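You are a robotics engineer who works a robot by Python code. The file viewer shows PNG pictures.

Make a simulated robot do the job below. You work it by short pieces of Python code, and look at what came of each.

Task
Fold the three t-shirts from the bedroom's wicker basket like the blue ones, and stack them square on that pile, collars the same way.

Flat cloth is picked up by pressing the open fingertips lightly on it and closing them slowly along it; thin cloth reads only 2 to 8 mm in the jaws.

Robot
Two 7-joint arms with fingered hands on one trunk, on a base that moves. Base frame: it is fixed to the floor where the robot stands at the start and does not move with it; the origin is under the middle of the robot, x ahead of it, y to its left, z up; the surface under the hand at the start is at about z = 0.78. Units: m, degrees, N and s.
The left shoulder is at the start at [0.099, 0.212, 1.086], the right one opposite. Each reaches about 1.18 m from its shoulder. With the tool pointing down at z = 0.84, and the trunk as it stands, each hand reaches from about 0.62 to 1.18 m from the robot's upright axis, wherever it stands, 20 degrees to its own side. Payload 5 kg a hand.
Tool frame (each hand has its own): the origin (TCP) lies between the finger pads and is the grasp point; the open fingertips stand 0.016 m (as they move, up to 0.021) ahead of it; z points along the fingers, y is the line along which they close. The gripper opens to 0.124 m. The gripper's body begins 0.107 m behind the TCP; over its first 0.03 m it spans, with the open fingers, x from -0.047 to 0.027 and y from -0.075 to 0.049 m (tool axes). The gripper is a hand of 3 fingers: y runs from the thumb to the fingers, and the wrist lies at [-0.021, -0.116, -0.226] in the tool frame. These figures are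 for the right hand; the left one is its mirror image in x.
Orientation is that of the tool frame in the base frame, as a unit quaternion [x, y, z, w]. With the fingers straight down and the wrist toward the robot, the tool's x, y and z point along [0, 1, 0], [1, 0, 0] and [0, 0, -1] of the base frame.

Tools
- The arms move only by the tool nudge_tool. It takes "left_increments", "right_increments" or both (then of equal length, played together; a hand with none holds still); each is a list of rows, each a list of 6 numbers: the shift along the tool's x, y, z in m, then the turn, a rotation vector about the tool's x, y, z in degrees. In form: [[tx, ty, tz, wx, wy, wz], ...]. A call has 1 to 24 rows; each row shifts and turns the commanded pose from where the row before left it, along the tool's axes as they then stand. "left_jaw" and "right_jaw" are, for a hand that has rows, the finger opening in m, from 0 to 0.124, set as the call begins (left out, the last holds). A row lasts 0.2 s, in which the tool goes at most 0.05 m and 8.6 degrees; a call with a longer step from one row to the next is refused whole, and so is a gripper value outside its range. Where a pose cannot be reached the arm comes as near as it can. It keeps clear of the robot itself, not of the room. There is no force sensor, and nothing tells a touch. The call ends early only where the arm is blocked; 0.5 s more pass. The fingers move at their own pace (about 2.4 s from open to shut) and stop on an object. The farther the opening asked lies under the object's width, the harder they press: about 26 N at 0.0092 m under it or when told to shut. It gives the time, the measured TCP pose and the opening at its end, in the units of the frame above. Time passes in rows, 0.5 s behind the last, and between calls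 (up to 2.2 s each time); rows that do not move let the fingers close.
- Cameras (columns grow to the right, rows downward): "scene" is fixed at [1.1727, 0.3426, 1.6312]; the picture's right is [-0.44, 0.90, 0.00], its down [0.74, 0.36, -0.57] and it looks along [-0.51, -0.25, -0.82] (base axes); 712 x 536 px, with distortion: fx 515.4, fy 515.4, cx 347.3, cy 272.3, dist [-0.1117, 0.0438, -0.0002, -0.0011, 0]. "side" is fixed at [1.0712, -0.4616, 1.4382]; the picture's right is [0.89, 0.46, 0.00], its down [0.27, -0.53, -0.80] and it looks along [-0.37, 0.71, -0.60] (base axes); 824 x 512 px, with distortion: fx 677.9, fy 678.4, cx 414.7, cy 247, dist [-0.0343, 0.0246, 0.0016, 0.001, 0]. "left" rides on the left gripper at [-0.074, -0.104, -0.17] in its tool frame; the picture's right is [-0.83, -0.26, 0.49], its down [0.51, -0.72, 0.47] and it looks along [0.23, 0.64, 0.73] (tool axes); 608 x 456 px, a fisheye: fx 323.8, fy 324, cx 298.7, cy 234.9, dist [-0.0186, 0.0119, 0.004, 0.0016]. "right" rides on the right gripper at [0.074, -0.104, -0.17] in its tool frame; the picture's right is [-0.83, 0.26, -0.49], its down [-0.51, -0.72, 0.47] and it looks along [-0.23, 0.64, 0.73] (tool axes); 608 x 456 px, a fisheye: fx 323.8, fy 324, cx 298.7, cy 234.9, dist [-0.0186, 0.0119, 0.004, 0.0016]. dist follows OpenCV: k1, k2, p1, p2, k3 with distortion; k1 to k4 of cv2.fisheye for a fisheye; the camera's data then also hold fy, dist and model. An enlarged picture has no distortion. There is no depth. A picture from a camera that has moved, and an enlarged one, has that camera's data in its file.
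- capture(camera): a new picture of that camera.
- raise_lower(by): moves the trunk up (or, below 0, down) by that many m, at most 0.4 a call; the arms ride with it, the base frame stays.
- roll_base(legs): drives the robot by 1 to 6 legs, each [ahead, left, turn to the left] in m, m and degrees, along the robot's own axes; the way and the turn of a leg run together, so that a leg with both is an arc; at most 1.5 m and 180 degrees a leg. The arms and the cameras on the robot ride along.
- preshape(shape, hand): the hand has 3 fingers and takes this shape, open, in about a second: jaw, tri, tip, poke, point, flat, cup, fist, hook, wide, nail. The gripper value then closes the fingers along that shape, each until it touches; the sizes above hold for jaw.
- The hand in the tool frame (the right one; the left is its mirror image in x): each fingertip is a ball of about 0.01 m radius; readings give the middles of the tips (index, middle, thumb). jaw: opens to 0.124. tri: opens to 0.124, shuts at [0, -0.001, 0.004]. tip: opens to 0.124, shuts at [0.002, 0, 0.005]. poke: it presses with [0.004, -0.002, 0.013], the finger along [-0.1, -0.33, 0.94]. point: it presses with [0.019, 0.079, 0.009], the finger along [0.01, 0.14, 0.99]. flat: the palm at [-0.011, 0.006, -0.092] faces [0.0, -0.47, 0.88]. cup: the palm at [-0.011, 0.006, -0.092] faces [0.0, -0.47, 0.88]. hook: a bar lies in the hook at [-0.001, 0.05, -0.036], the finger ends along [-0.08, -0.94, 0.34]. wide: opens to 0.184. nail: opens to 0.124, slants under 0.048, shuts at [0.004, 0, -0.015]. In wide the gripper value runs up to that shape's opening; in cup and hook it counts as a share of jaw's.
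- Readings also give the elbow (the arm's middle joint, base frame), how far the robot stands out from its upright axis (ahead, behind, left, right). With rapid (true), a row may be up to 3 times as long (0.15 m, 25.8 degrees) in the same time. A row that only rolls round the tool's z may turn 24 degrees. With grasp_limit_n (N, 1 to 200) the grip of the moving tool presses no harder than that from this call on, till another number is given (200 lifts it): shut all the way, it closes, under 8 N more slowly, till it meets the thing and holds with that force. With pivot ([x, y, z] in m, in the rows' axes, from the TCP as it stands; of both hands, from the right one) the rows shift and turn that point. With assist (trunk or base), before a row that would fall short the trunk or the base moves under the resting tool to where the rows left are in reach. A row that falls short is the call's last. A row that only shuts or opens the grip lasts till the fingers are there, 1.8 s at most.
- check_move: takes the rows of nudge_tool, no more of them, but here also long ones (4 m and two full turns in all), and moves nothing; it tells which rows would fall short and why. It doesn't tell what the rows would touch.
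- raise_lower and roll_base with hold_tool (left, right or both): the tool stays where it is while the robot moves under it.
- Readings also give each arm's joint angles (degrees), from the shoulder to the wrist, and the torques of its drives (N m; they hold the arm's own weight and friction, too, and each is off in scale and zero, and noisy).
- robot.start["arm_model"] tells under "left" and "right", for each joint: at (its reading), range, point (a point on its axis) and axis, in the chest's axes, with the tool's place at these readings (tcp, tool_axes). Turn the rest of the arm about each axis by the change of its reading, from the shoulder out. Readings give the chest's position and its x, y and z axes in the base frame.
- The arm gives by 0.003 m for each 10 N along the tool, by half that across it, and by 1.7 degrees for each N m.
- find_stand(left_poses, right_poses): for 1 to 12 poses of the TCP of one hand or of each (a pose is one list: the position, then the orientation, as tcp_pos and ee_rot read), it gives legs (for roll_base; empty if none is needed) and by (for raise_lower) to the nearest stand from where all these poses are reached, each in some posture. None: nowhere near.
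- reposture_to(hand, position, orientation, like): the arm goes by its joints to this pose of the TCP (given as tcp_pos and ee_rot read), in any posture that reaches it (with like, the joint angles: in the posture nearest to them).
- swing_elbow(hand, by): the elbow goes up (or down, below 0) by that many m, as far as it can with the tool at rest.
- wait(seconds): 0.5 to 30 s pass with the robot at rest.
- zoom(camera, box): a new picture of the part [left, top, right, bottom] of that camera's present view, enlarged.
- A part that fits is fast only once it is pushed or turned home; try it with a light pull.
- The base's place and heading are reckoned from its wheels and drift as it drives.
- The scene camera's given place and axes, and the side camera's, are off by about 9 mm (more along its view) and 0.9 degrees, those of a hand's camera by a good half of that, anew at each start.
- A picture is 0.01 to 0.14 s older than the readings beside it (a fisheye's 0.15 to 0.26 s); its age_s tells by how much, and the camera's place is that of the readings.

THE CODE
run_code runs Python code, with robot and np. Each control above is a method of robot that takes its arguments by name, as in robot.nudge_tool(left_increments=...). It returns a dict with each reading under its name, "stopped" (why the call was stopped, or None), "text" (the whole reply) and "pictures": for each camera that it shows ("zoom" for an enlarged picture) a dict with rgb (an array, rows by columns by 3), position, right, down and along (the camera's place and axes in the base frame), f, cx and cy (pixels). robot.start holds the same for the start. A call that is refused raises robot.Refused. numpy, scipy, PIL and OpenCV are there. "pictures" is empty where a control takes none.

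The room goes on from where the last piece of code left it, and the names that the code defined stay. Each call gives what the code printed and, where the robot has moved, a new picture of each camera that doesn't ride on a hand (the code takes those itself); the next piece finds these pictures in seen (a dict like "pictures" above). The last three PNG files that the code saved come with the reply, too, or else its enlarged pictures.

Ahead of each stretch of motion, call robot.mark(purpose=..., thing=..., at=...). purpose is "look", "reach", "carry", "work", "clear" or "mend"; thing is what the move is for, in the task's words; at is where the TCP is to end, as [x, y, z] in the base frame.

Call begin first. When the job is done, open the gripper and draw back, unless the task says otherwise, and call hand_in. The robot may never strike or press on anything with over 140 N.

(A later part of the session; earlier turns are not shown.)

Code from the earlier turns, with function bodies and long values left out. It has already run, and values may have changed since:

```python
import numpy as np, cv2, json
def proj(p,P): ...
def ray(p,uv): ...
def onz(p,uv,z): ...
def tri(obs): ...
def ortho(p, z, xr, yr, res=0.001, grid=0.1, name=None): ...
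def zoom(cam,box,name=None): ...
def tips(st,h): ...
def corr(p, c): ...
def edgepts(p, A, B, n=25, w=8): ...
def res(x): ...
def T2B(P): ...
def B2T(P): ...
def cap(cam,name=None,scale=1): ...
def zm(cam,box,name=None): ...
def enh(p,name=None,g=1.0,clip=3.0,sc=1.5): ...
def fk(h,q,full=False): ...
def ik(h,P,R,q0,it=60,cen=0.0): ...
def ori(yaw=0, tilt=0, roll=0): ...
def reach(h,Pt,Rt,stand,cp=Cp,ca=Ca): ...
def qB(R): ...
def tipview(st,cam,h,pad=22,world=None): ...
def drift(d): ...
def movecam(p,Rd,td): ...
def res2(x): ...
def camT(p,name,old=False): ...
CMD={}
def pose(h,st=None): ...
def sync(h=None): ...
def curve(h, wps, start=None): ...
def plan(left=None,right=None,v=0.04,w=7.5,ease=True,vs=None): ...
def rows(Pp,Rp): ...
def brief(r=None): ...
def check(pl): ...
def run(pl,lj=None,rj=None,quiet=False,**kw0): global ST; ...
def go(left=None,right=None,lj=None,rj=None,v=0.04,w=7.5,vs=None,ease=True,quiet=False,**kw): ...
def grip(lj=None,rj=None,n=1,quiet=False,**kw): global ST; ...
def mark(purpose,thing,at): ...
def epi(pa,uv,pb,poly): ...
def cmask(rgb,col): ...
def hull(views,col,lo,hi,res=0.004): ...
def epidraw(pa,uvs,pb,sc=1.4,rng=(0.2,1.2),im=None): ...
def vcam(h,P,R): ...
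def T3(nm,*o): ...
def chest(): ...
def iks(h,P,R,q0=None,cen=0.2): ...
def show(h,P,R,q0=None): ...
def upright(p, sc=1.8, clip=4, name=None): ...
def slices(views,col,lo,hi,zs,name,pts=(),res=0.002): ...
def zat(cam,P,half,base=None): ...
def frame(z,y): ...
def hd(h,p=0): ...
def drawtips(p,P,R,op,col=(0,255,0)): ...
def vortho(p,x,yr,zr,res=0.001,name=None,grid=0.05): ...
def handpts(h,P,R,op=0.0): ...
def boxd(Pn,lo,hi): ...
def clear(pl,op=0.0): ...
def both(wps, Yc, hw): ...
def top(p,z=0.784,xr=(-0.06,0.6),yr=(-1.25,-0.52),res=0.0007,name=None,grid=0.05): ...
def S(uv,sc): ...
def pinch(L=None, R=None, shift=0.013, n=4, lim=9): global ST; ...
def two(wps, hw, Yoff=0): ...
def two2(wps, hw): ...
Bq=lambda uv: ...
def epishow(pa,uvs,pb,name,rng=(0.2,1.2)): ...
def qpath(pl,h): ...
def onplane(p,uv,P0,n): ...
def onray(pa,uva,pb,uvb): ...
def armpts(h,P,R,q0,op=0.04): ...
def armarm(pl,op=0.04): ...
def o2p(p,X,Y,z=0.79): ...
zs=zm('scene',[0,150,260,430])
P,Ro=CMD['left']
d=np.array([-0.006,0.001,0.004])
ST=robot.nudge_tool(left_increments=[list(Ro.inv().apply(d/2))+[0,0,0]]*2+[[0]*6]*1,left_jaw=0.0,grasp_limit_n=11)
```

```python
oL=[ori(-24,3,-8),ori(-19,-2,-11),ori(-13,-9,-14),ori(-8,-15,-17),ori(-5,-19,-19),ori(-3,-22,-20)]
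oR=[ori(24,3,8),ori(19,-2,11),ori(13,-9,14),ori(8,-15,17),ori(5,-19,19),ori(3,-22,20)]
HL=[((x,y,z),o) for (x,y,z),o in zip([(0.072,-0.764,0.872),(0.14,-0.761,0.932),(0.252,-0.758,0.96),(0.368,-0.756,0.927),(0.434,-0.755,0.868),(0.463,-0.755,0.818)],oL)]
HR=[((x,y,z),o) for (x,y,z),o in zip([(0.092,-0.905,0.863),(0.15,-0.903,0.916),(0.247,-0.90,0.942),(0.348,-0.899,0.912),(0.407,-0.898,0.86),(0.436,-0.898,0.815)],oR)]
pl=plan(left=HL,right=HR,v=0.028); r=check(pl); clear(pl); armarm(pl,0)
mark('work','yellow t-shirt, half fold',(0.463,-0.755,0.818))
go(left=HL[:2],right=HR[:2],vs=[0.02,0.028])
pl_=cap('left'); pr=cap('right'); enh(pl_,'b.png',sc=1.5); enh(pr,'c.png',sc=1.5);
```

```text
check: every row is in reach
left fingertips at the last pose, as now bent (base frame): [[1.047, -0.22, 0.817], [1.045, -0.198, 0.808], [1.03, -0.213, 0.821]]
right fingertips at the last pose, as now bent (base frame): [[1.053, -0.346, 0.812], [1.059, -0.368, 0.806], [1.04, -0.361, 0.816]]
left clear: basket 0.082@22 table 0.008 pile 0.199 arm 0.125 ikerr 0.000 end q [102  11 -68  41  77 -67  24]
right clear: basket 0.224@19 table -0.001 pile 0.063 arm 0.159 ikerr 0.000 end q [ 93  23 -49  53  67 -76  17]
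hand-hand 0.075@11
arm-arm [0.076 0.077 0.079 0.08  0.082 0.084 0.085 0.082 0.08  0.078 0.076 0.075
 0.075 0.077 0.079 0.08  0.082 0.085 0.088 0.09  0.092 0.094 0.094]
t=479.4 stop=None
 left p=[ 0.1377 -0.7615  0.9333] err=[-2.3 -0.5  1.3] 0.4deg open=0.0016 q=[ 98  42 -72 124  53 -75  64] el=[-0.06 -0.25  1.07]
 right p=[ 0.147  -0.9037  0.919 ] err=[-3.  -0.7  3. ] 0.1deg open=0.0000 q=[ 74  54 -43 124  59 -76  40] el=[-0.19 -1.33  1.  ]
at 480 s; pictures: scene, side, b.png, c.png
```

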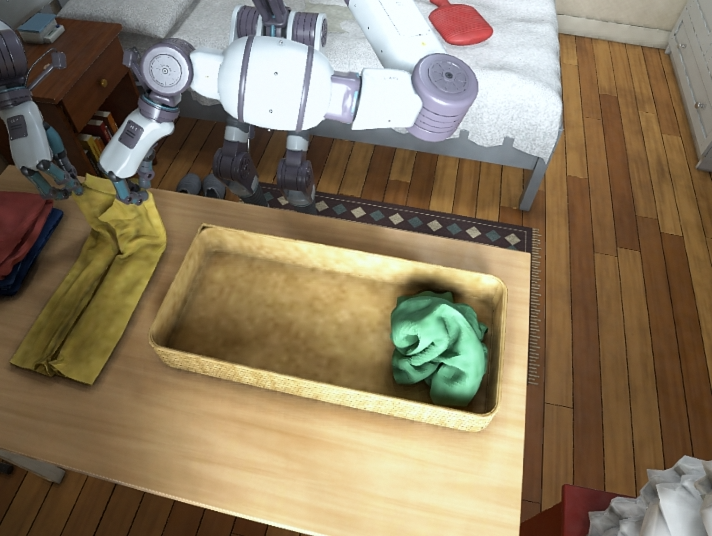

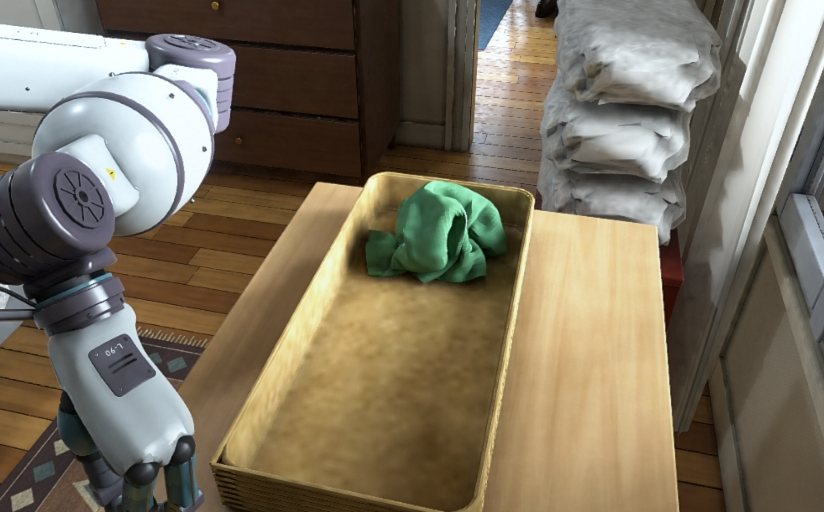

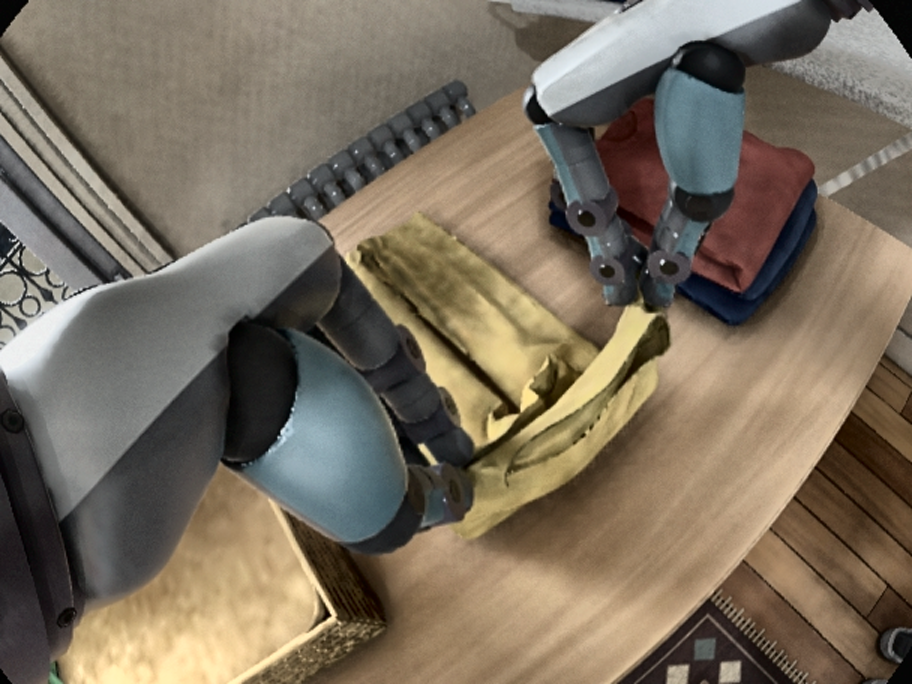

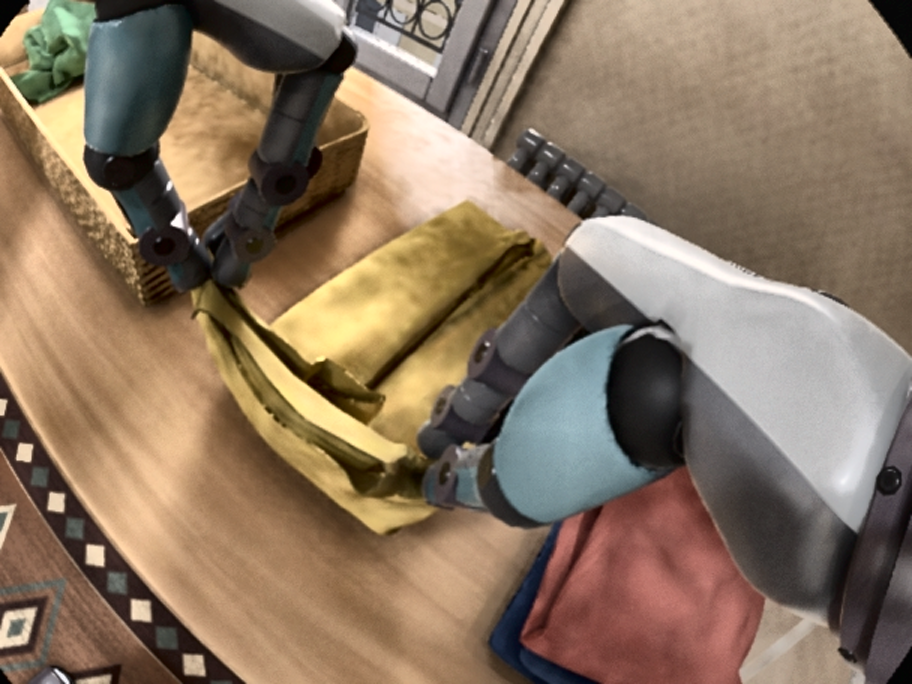

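```python
go(left=HL[2:],right=HR[2:],vs=[0.03,0.03,0.026,0.02])
pl_=cap('left'); pr=cap('right'); top(pl_,0.80,(0.18,0.55),(-0.98,-0.68),res=0.0004,name='b.png'); top(pr,0.80,(0.18,0.55),(-0.98,-0.68),res=0.0004,name='c.png');
zs=zm('scene',[0,230,200,430]); enh(zs,'a.png',sc=1.4);
```

```text
t=485.8 stop=None
 left p=[ 0.4614 -0.7566  0.8187] err=[-1.6 -1.6  0.7] 0.3deg open=0.0000 q=[102  12 -67  42  76 -67  24] el=[ 0.04 -0.47  1.07]
 right p=[ 0.4327 -0.8999  0.8169] err=[-3.3 -1.9  1.9] 0.2deg open=0.0000 q=[ 92  23 -47  54  66 -77  18] el=[-0.01 -1.12  1.01]
at 486 s; pictures: scene, side, b.png, c.png, a.png
```

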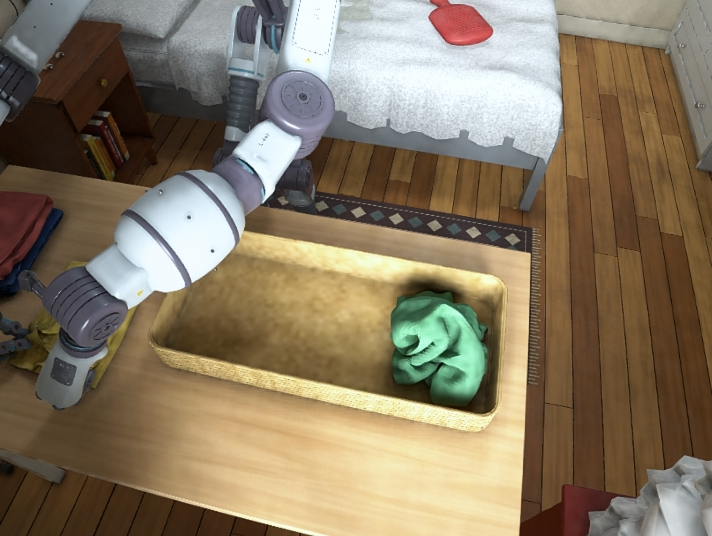

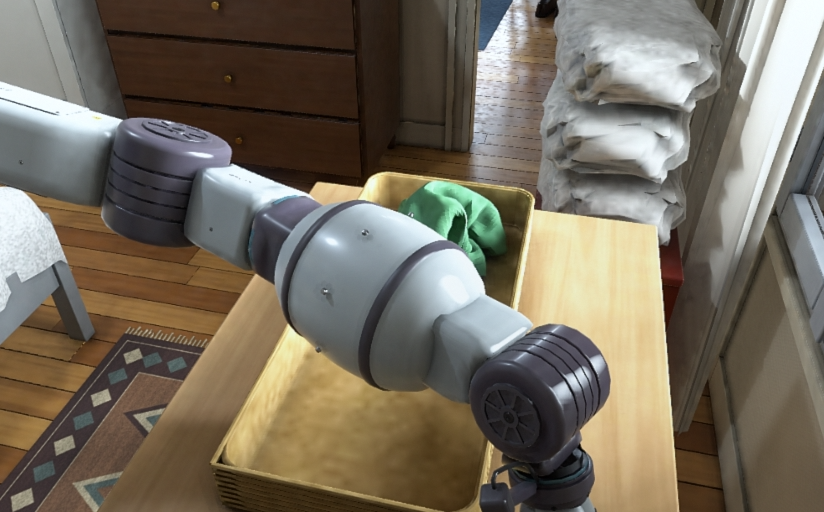

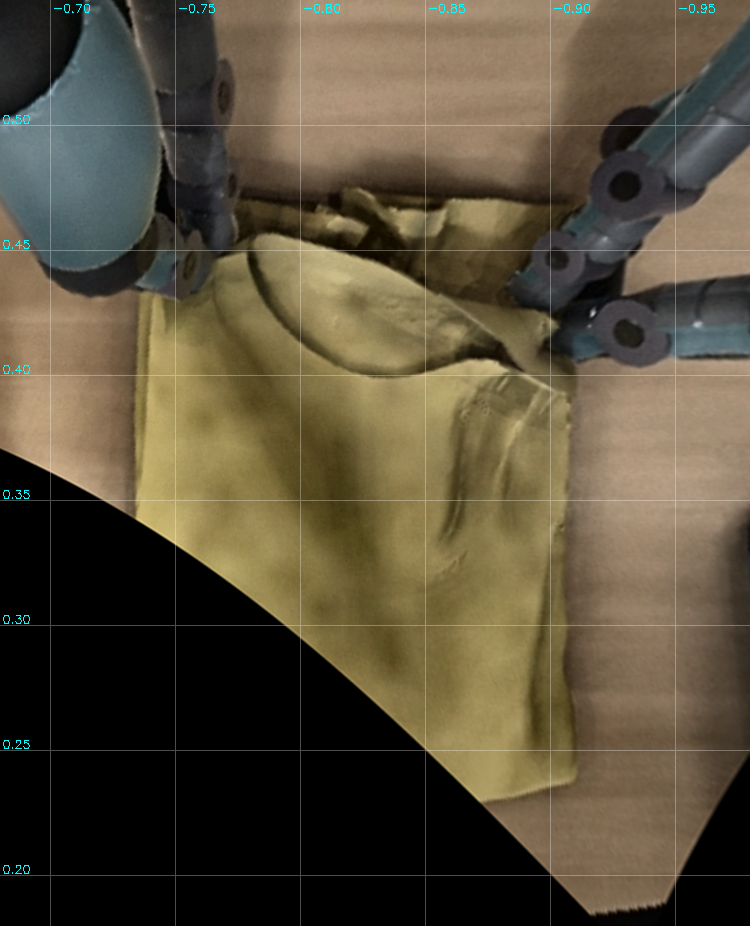

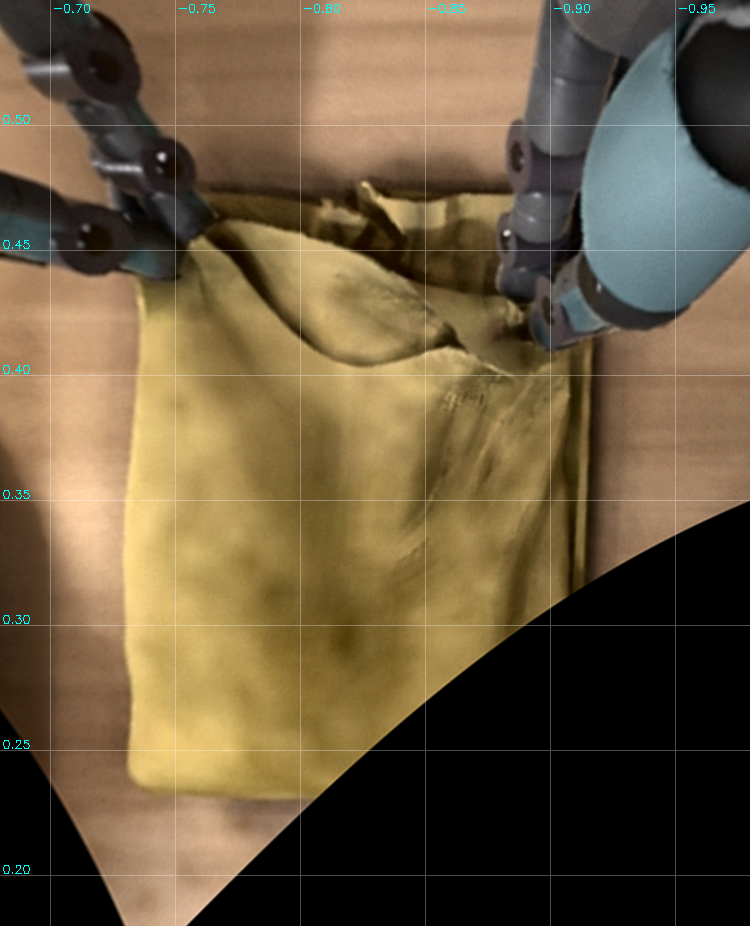

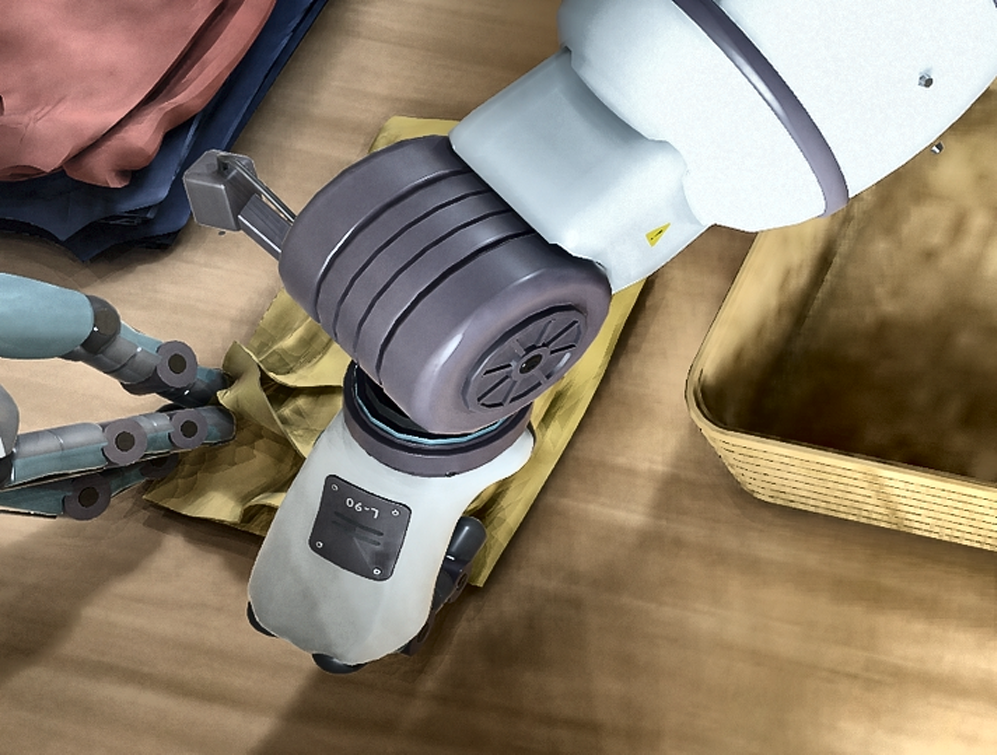

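```python
z3=zat('left',(0.42,-0.88,0.81),0.055); u3=upright(z3,1.3,4,'a.png')
z1=zat('right',(0.42,-0.87,0.81),0.055); u1=upright(z1,1.3,4,'b.png')
z2=zat('scene',(0.42,-0.88,0.81),0.06); u2=upright(z2,1.1,4,'c.png')
print(pl_['position'],pr['position'])
```

```text
[ 0.42559204 -0.75611965  1.03231965] [ 0.40234312 -0.896944    1.02767013]
at 486 s; pictures: a.png, b.png, c.png
```

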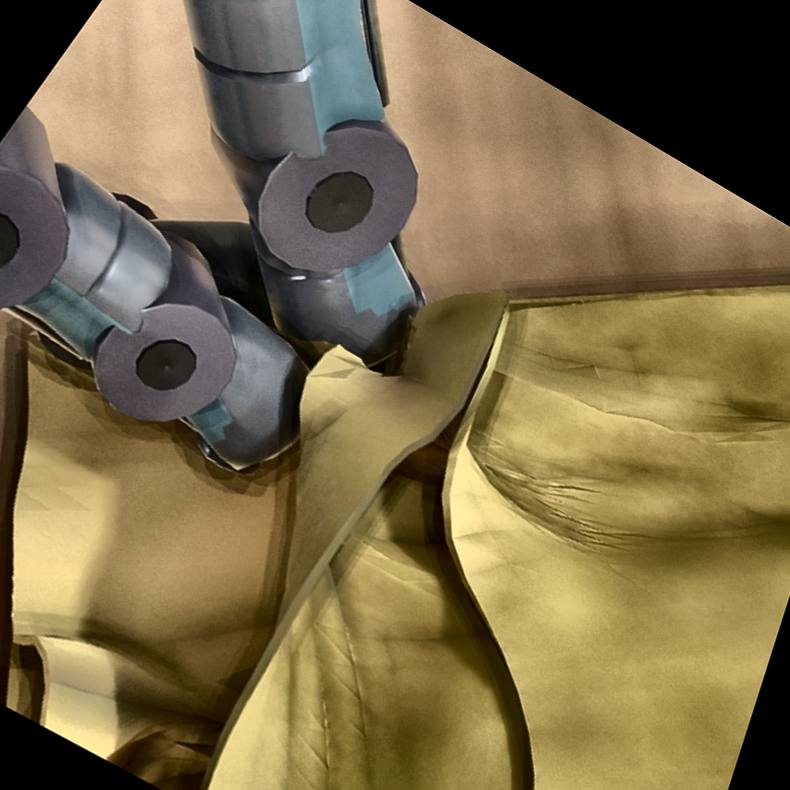

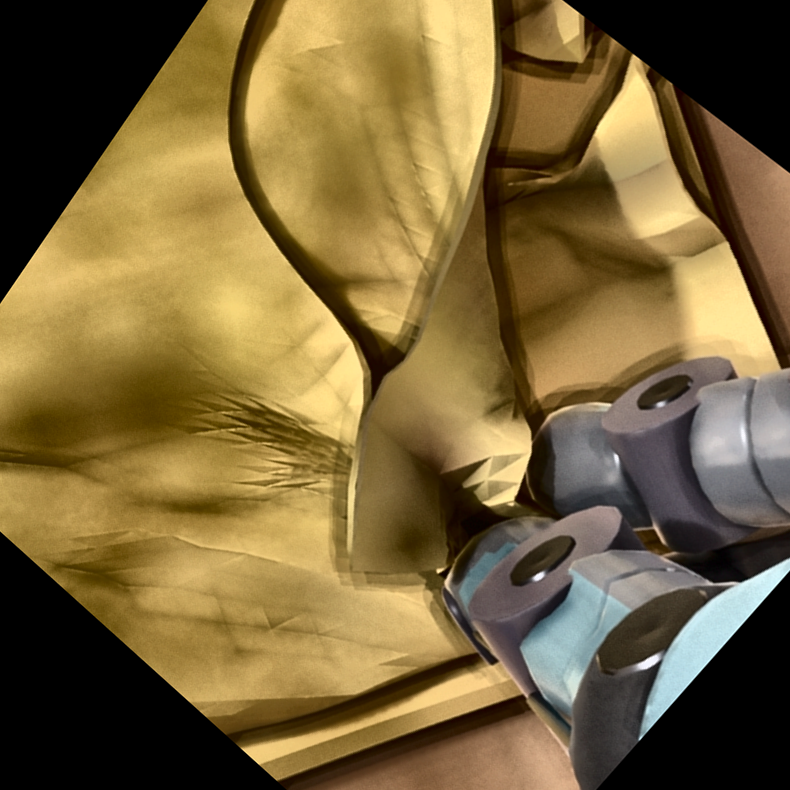

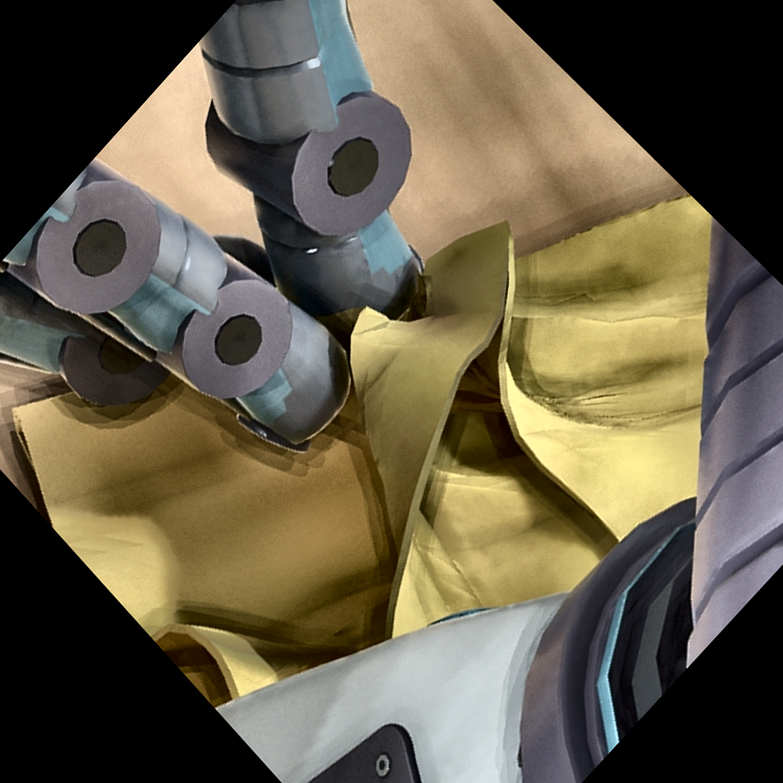

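```python
mark('work','yellow t-shirt, half fold',(0.479,-0.756,0.817))
go(left=[((0.471,-0.756,0.826),oL[-1]),((0.479,-0.756,0.817),oL[-1])],right=[((0.446,-0.899,0.824),oR[-1]),((0.456,-0.90,0.814),oR[-1])],v=0.008,quiet=True)
mark('clear','yellow t-shirt shoulders',(0.485,-0.756,0.845))
go(left=[((0.494,-0.756,0.822),ori(-3,-18,-19)),((0.487,-0.756,0.848),ori(-5,-6,-13))],right=[((0.474,-0.90,0.82),ori(3,-18,19)),((0.475,-0.898,0.848),ori(5,-6,13))],lj=0.055,rj=0.055,vs=[0.004,0.012],w=4)
pl_=cap('left'); pr=cap('right'); top(pl_,0.80,(0.18,0.55),(-0.98,-0.68),res=0.0004,name='b.png'); top(pr,0.80,(0.18,0.55),(-0.98,-0.68),res=0.0004,name='c.png');
zs=zm('scene',[0,230,200,430]); enh(zs,'a.png',sc=1.4);
```

```text
t=490.0 stop=None
 left p=[ 0.4844 -0.7576  0.8488] err=[-2.6 -1.6  0.8] 0.2deg open=0.0542 q=[103  17 -73  57  62 -58  39] el=[ 0.03 -0.43  1.08]
 right p=[ 0.473  -0.8996  0.8499] err=[-2.  -1.6  1.9] 0.3deg open=0.0542 q=[ 92  26 -50  64  56 -67  24] el=[-0.02 -1.14  1.01]
at 490 s; pictures: scene, side, b.png, c.png, a.png
```

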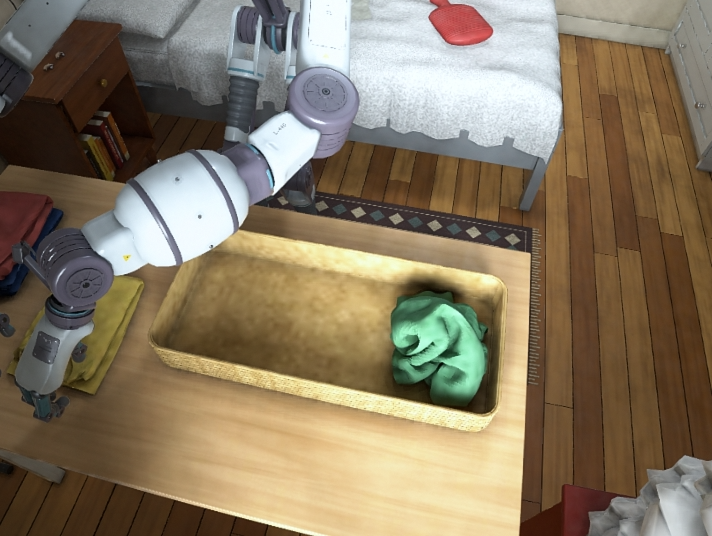

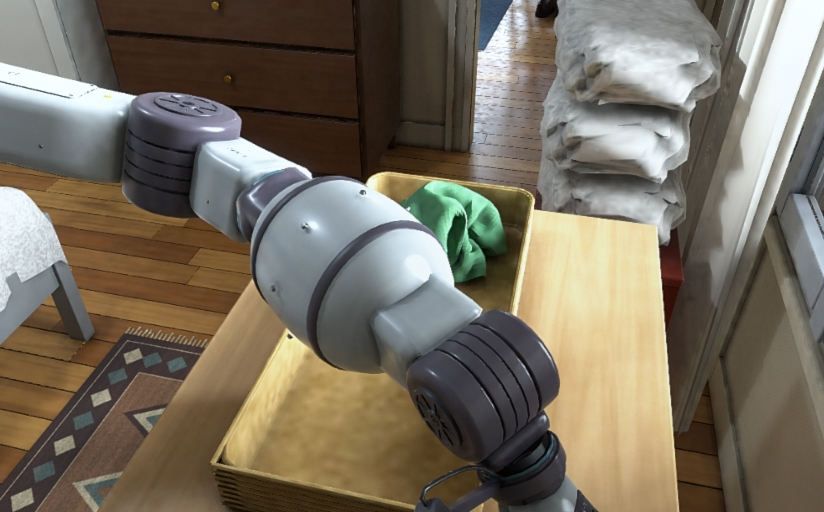

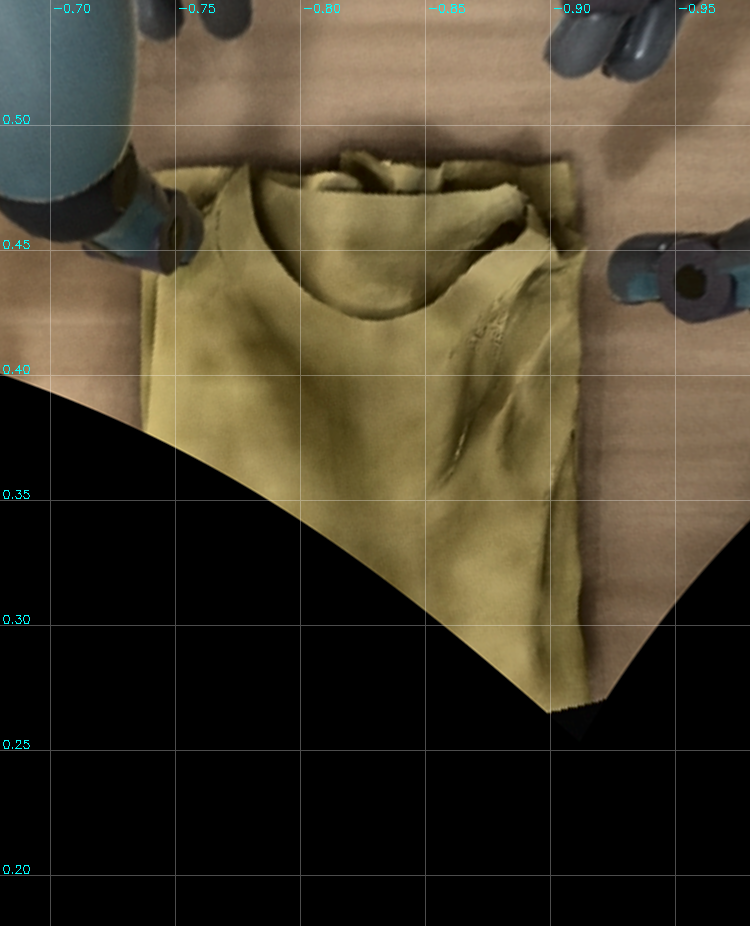

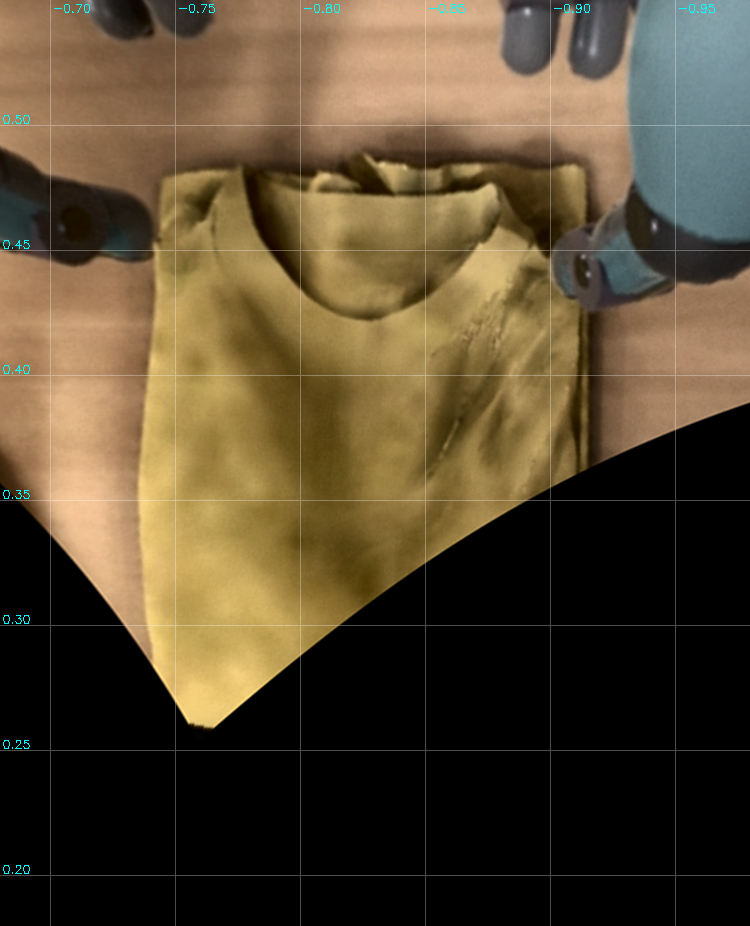

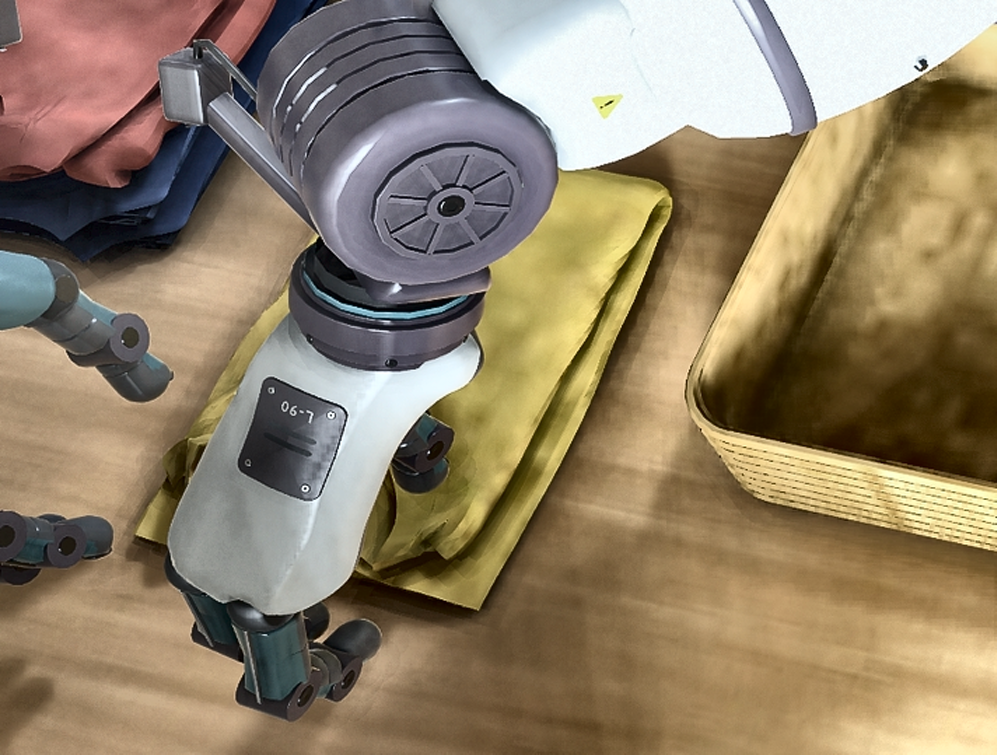

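```python
oL_=ori(-5,-4,-12); oR_=ori(5,-4,12)
pl=plan(left=[((0.468,-0.758,0.83),oL_),((0.464,-0.758,0.798),oL_)],right=[((0.467,-0.894,0.83),oR_),((0.465,-0.893,0.7965),oR_)],vs=[0.018,0.014])
clear(pl,0.06)
mark('reach','folded yellow t-shirt',(0.464,-0.758,0.798))
run(pl,lj=0.06,rj=0.06)
pinch(L=-0.019,R=-0.019,n=6,lim=12)
enh(zat('left',(0.45,-0.86,0.80),0.07),'b.png',sc=1.3); enh(zat('right',(0.45,-0.79,0.80),0.07),'c.png',sc=1.3);
```

```text
left clear: basket 0.065@6 table -0.003 pile 0.220 arm 0.096 ikerr 0.000 end q [100  19 -75  63  56 -55  44]
right clear: basket 0.223@6 table -0.005 pile 0.078 arm 0.141 ikerr 0.000 end q [ 88  26 -51  66  52 -62  26]
hand-hand 0.030@6
t=491.6 stop=None
 left p=[ 0.4632 -0.7603  0.8014] err=[-0.8 -2.3  3.4] 0.5deg open=0.0588 q=[100  19 -75  63  56 -55  44] el=[ 0.02 -0.41  1.05]
 right p=[ 0.4617 -0.8951  0.8006] err=[-3.3 -2.1  4.1] 0.3deg open=0.0604 q=[ 88  27 -52  66  52 -62  27] el=[-0.03 -1.15  0.99]
t=493.9 stop=None
 left p=[ 0.4436 -0.757   0.803 ] err=[-1.5 -0.9  5. ] 0.4deg open=0.0070 q=[ 99  21 -75  68  55 -56  47] el=[ 0.01 -0.39  1.05]
 right p=[ 0.4416 -0.8966  0.7996] err=[-4.5 -1.6  3.1] 0.3deg open=0.0082 q=[ 86  29 -52  71  51 -64  29] el=[-0.05 -1.17  0.98]
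at 495 s; pictures: scene, side, b.png, c.png
```

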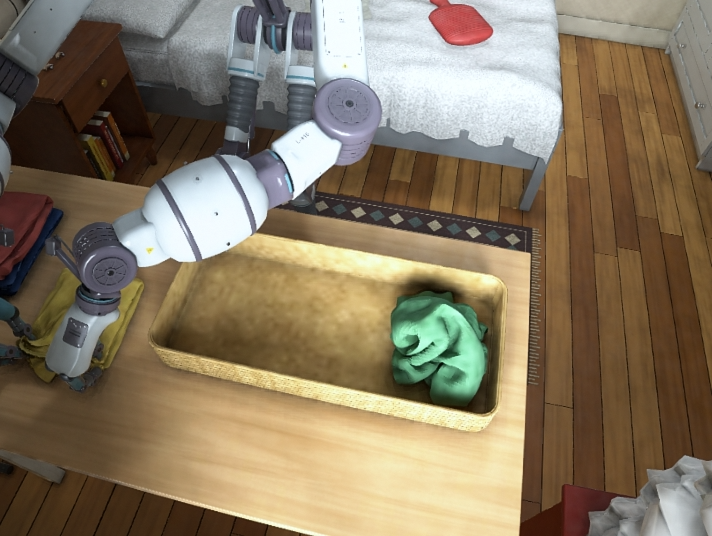

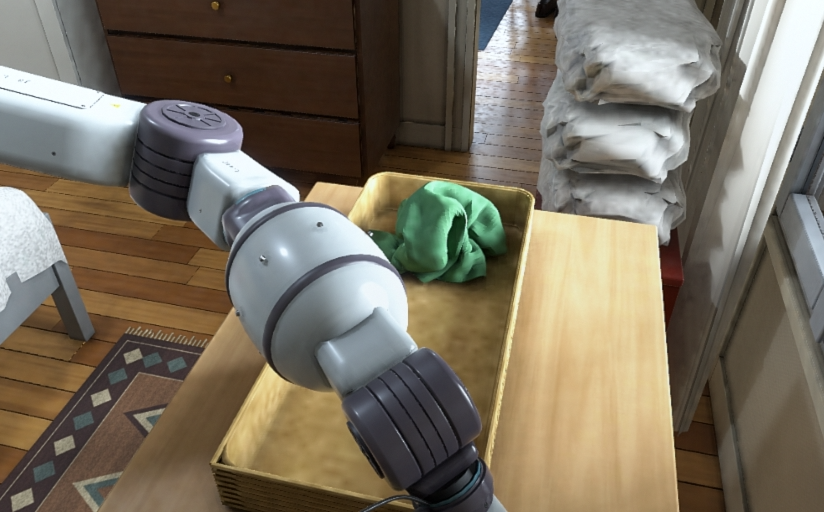

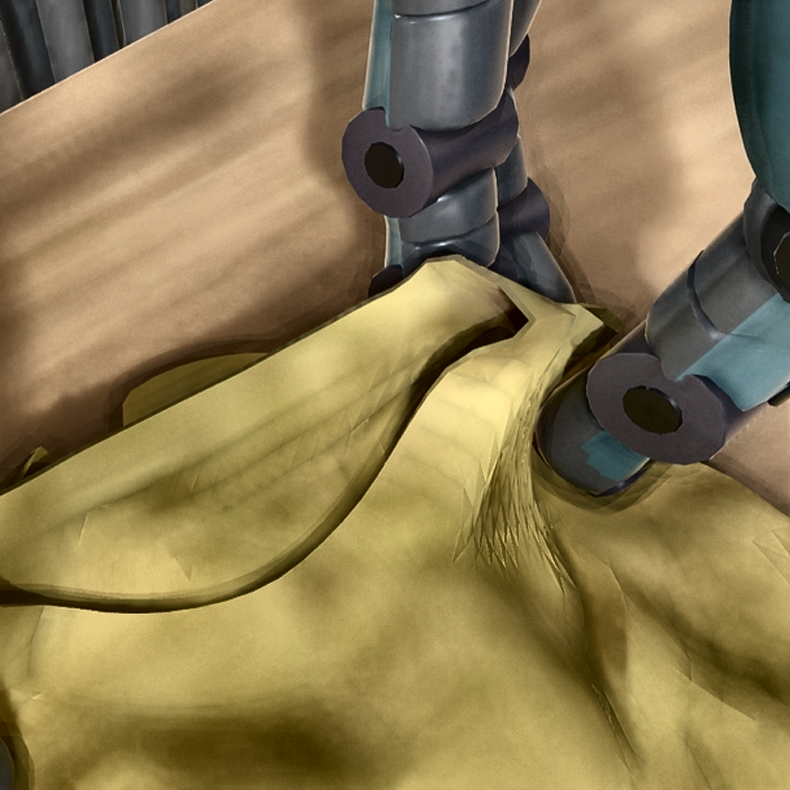

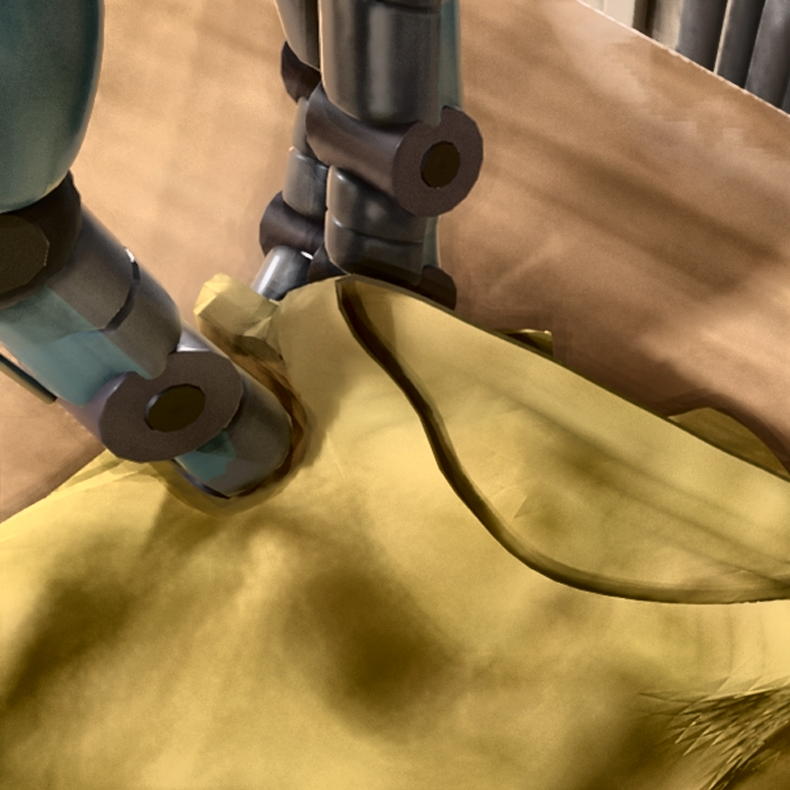

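```python
Yc=-0.8255
W=two([(0.385,Yc,0.96,6,-3,16),(0.315,Yc-0.015,1.065,8,-2,17),(0.22,-0.97,1.10,8,-2,17),(0.14,-1.095,1.088,8,-4,17)],0.0695)
pl=plan(**W,vs=[0.024,0.028,0.03,0.026]); print(len(pl['left'][0])); r=check(pl); clear(pl); qpath(pl,'left'); qpath(pl,'right')
mark('carry','folded yellow t-shirt',(0.14,-1.026,1.088))
go(left=W['left'][:2],right=W['right'][:2],vs=[0.024,0.028])
pl_=cap('left'); pr=cap('right'); enh(pl_,'b.png',sc=1.5); enh(pr,'c.png',sc=1.5);
zs=zm('scene',[0,100,220,400]); upright(zs,1.3,3,'a.png');
```

```text
26
check: every row is in reach
left fingertips at the last pose, as now bent (base frame): [[0.799, -0.558, 1.087], [0.799, -0.535, 1.079], [0.776, -0.552, 1.086]]
right fingertips at the last pose, as now bent (base frame): [[0.828, -0.673, 1.087], [0.836, -0.695, 1.081], [0.809, -0.69, 1.088]]
left clear: basket 0.059@0 table -0.001 pile 0.215 arm 0.096 ikerr 0.000 end q [115   8 -72 105  57 -89  88]
right clear: basket 0.224@4 table -0.003 pile 0.070 arm 0.138 ikerr 0.000 end q [ 73  79 -24 112  92 -74  25]
hand-hand 0.034@0
[[ 99  21 -75  67  55 -56  47   1 -40 105   0]
 [101  24 -74  73  56 -60  49   1 -38 106   0]
 [103  27 -72  81  58 -64  52   1 -35 109   0]
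 [106  30 -70  88  61 -69  55   0 -33 111   0]
 [110  32 -68  96  63 -74  59   0 -31 114   0]
 [112  30 -67 102  63 -79  66   1 -33 115   0]
 [114  23 -69 105  60 -84  75   3 -39 117   0]
 [115  16 -70 106  59 -87  82   5 -44 117   0]
 [115   9 -72 105  57 -89  87   6 -49 117   0]]
[[  87   28  -52   70   51  -63   29   -5 -116   98    0]
 [  88   31  -50   75   53  -67   31   -5 -118  100    0]
 [  89   34  -48   83   56  -72   34   -5 -120  101    0]
 [  91   37  -46   90   59  -77   37   -6 -123  103    0]
 [  94   40  -43   98   63  -83   40   -7 -125  106    0]
 [  92   47  -39  105   68  -85   41  -11 -130  107    0]
 [  88   58  -33  110   76  -84   37  -18 -136  108    0]
 [  82   68  -28  112   83  -81   32  -25 -140  111    0]
 [  74   78  -24  112   91  -75   26  -32 -142  114    0]]
t=498.7 stop=None
 left p=[ 0.3131 -0.7712  1.0648] err=[-1.9 -0.2 -0.2] 0.3deg open=0.0000 q=[110  32 -68  99  63 -75  61] el=[-0.   -0.31  1.15]
 right p=[ 0.3107 -0.9125  1.0672] err=[-4.3 -2.5  2.2] 0.1deg open=0.0001 q=[ 93  42 -42 100  64 -84  41] el=[-0.08 -1.26  1.06]
at 499 s; pictures: scene, side, b.png, c.png, a.png
```

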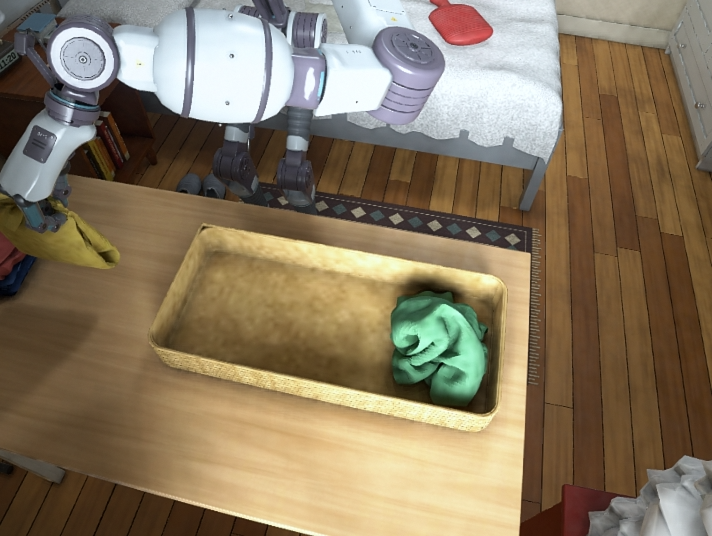

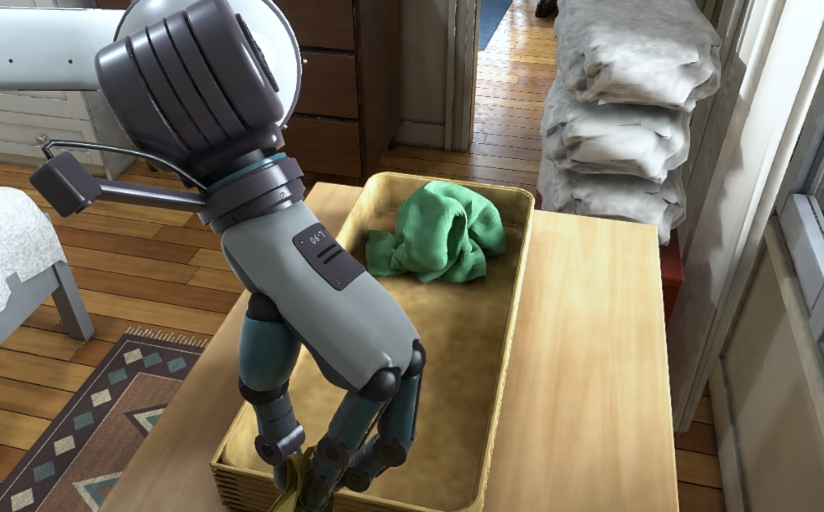

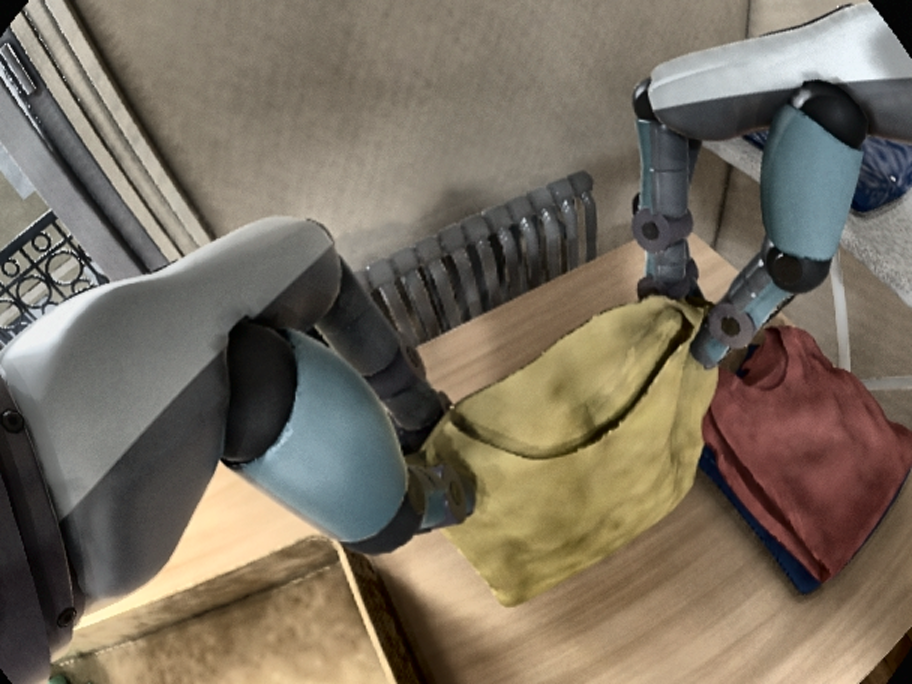

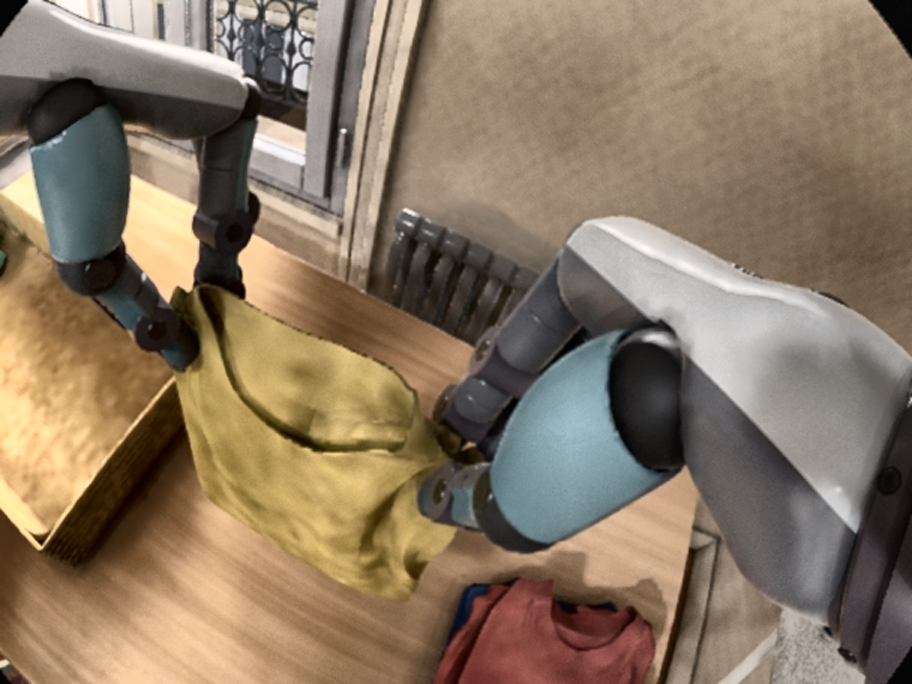

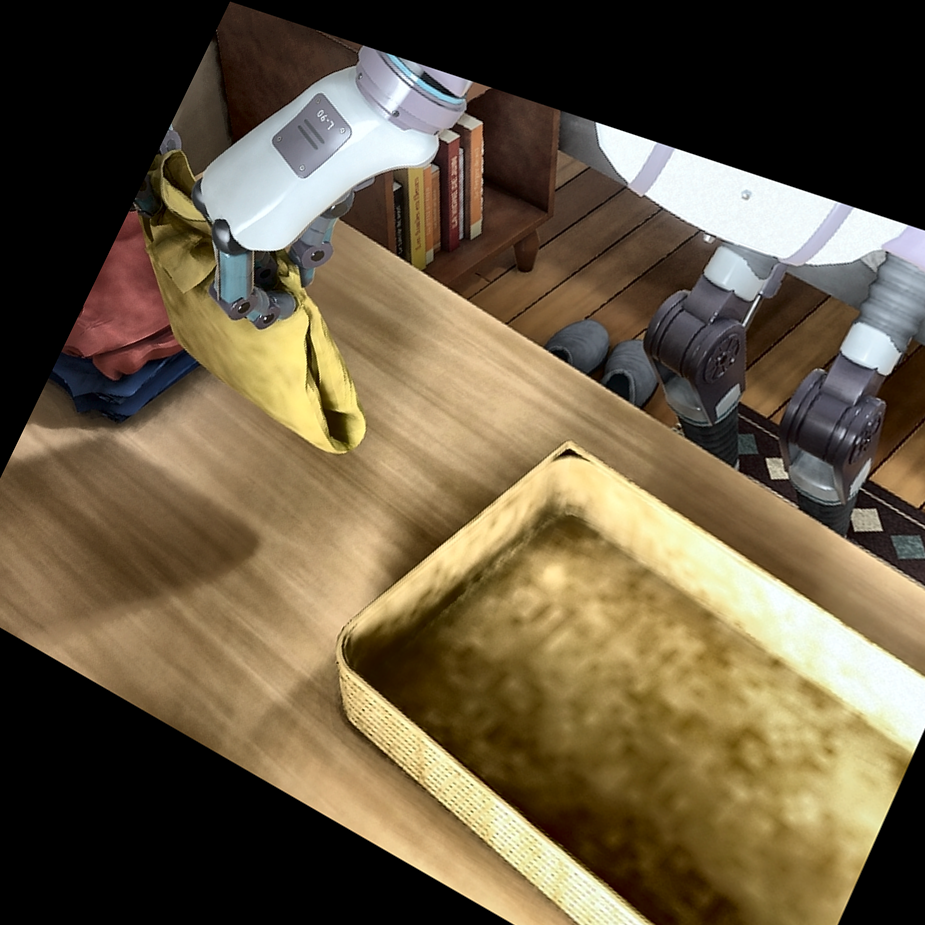

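```python
z3=zat('left',(0.28,-0.84,0.93),0.15); u3=upright(z3,1.3,4,'a.png')
z1=zat('right',(0.28,-0.84,0.93),0.15); u1=upright(z1,1.3,4,'b.png')
print('bl',tri([(pl_,S((510,606),1.5)),(pr,S((212,500),1.5))]))
print('br',tri([(pl_,S((690,492),1.5)),(pr,S((405,598),1.5))]))
top(pl_,0.84,(0.05,0.42),(-1.25,-0.93),res=0.0005,name='c.png');
```

```text
bl (array([ 0.26316577, -0.76322067,  0.87802926]), [0.0022, 0.0022])
br (array([ 0.27021278, -0.93185348,  0.87979345]), [0.0059, 0.0059])
at 499 s; pictures: a.png, b.png, c.png
```

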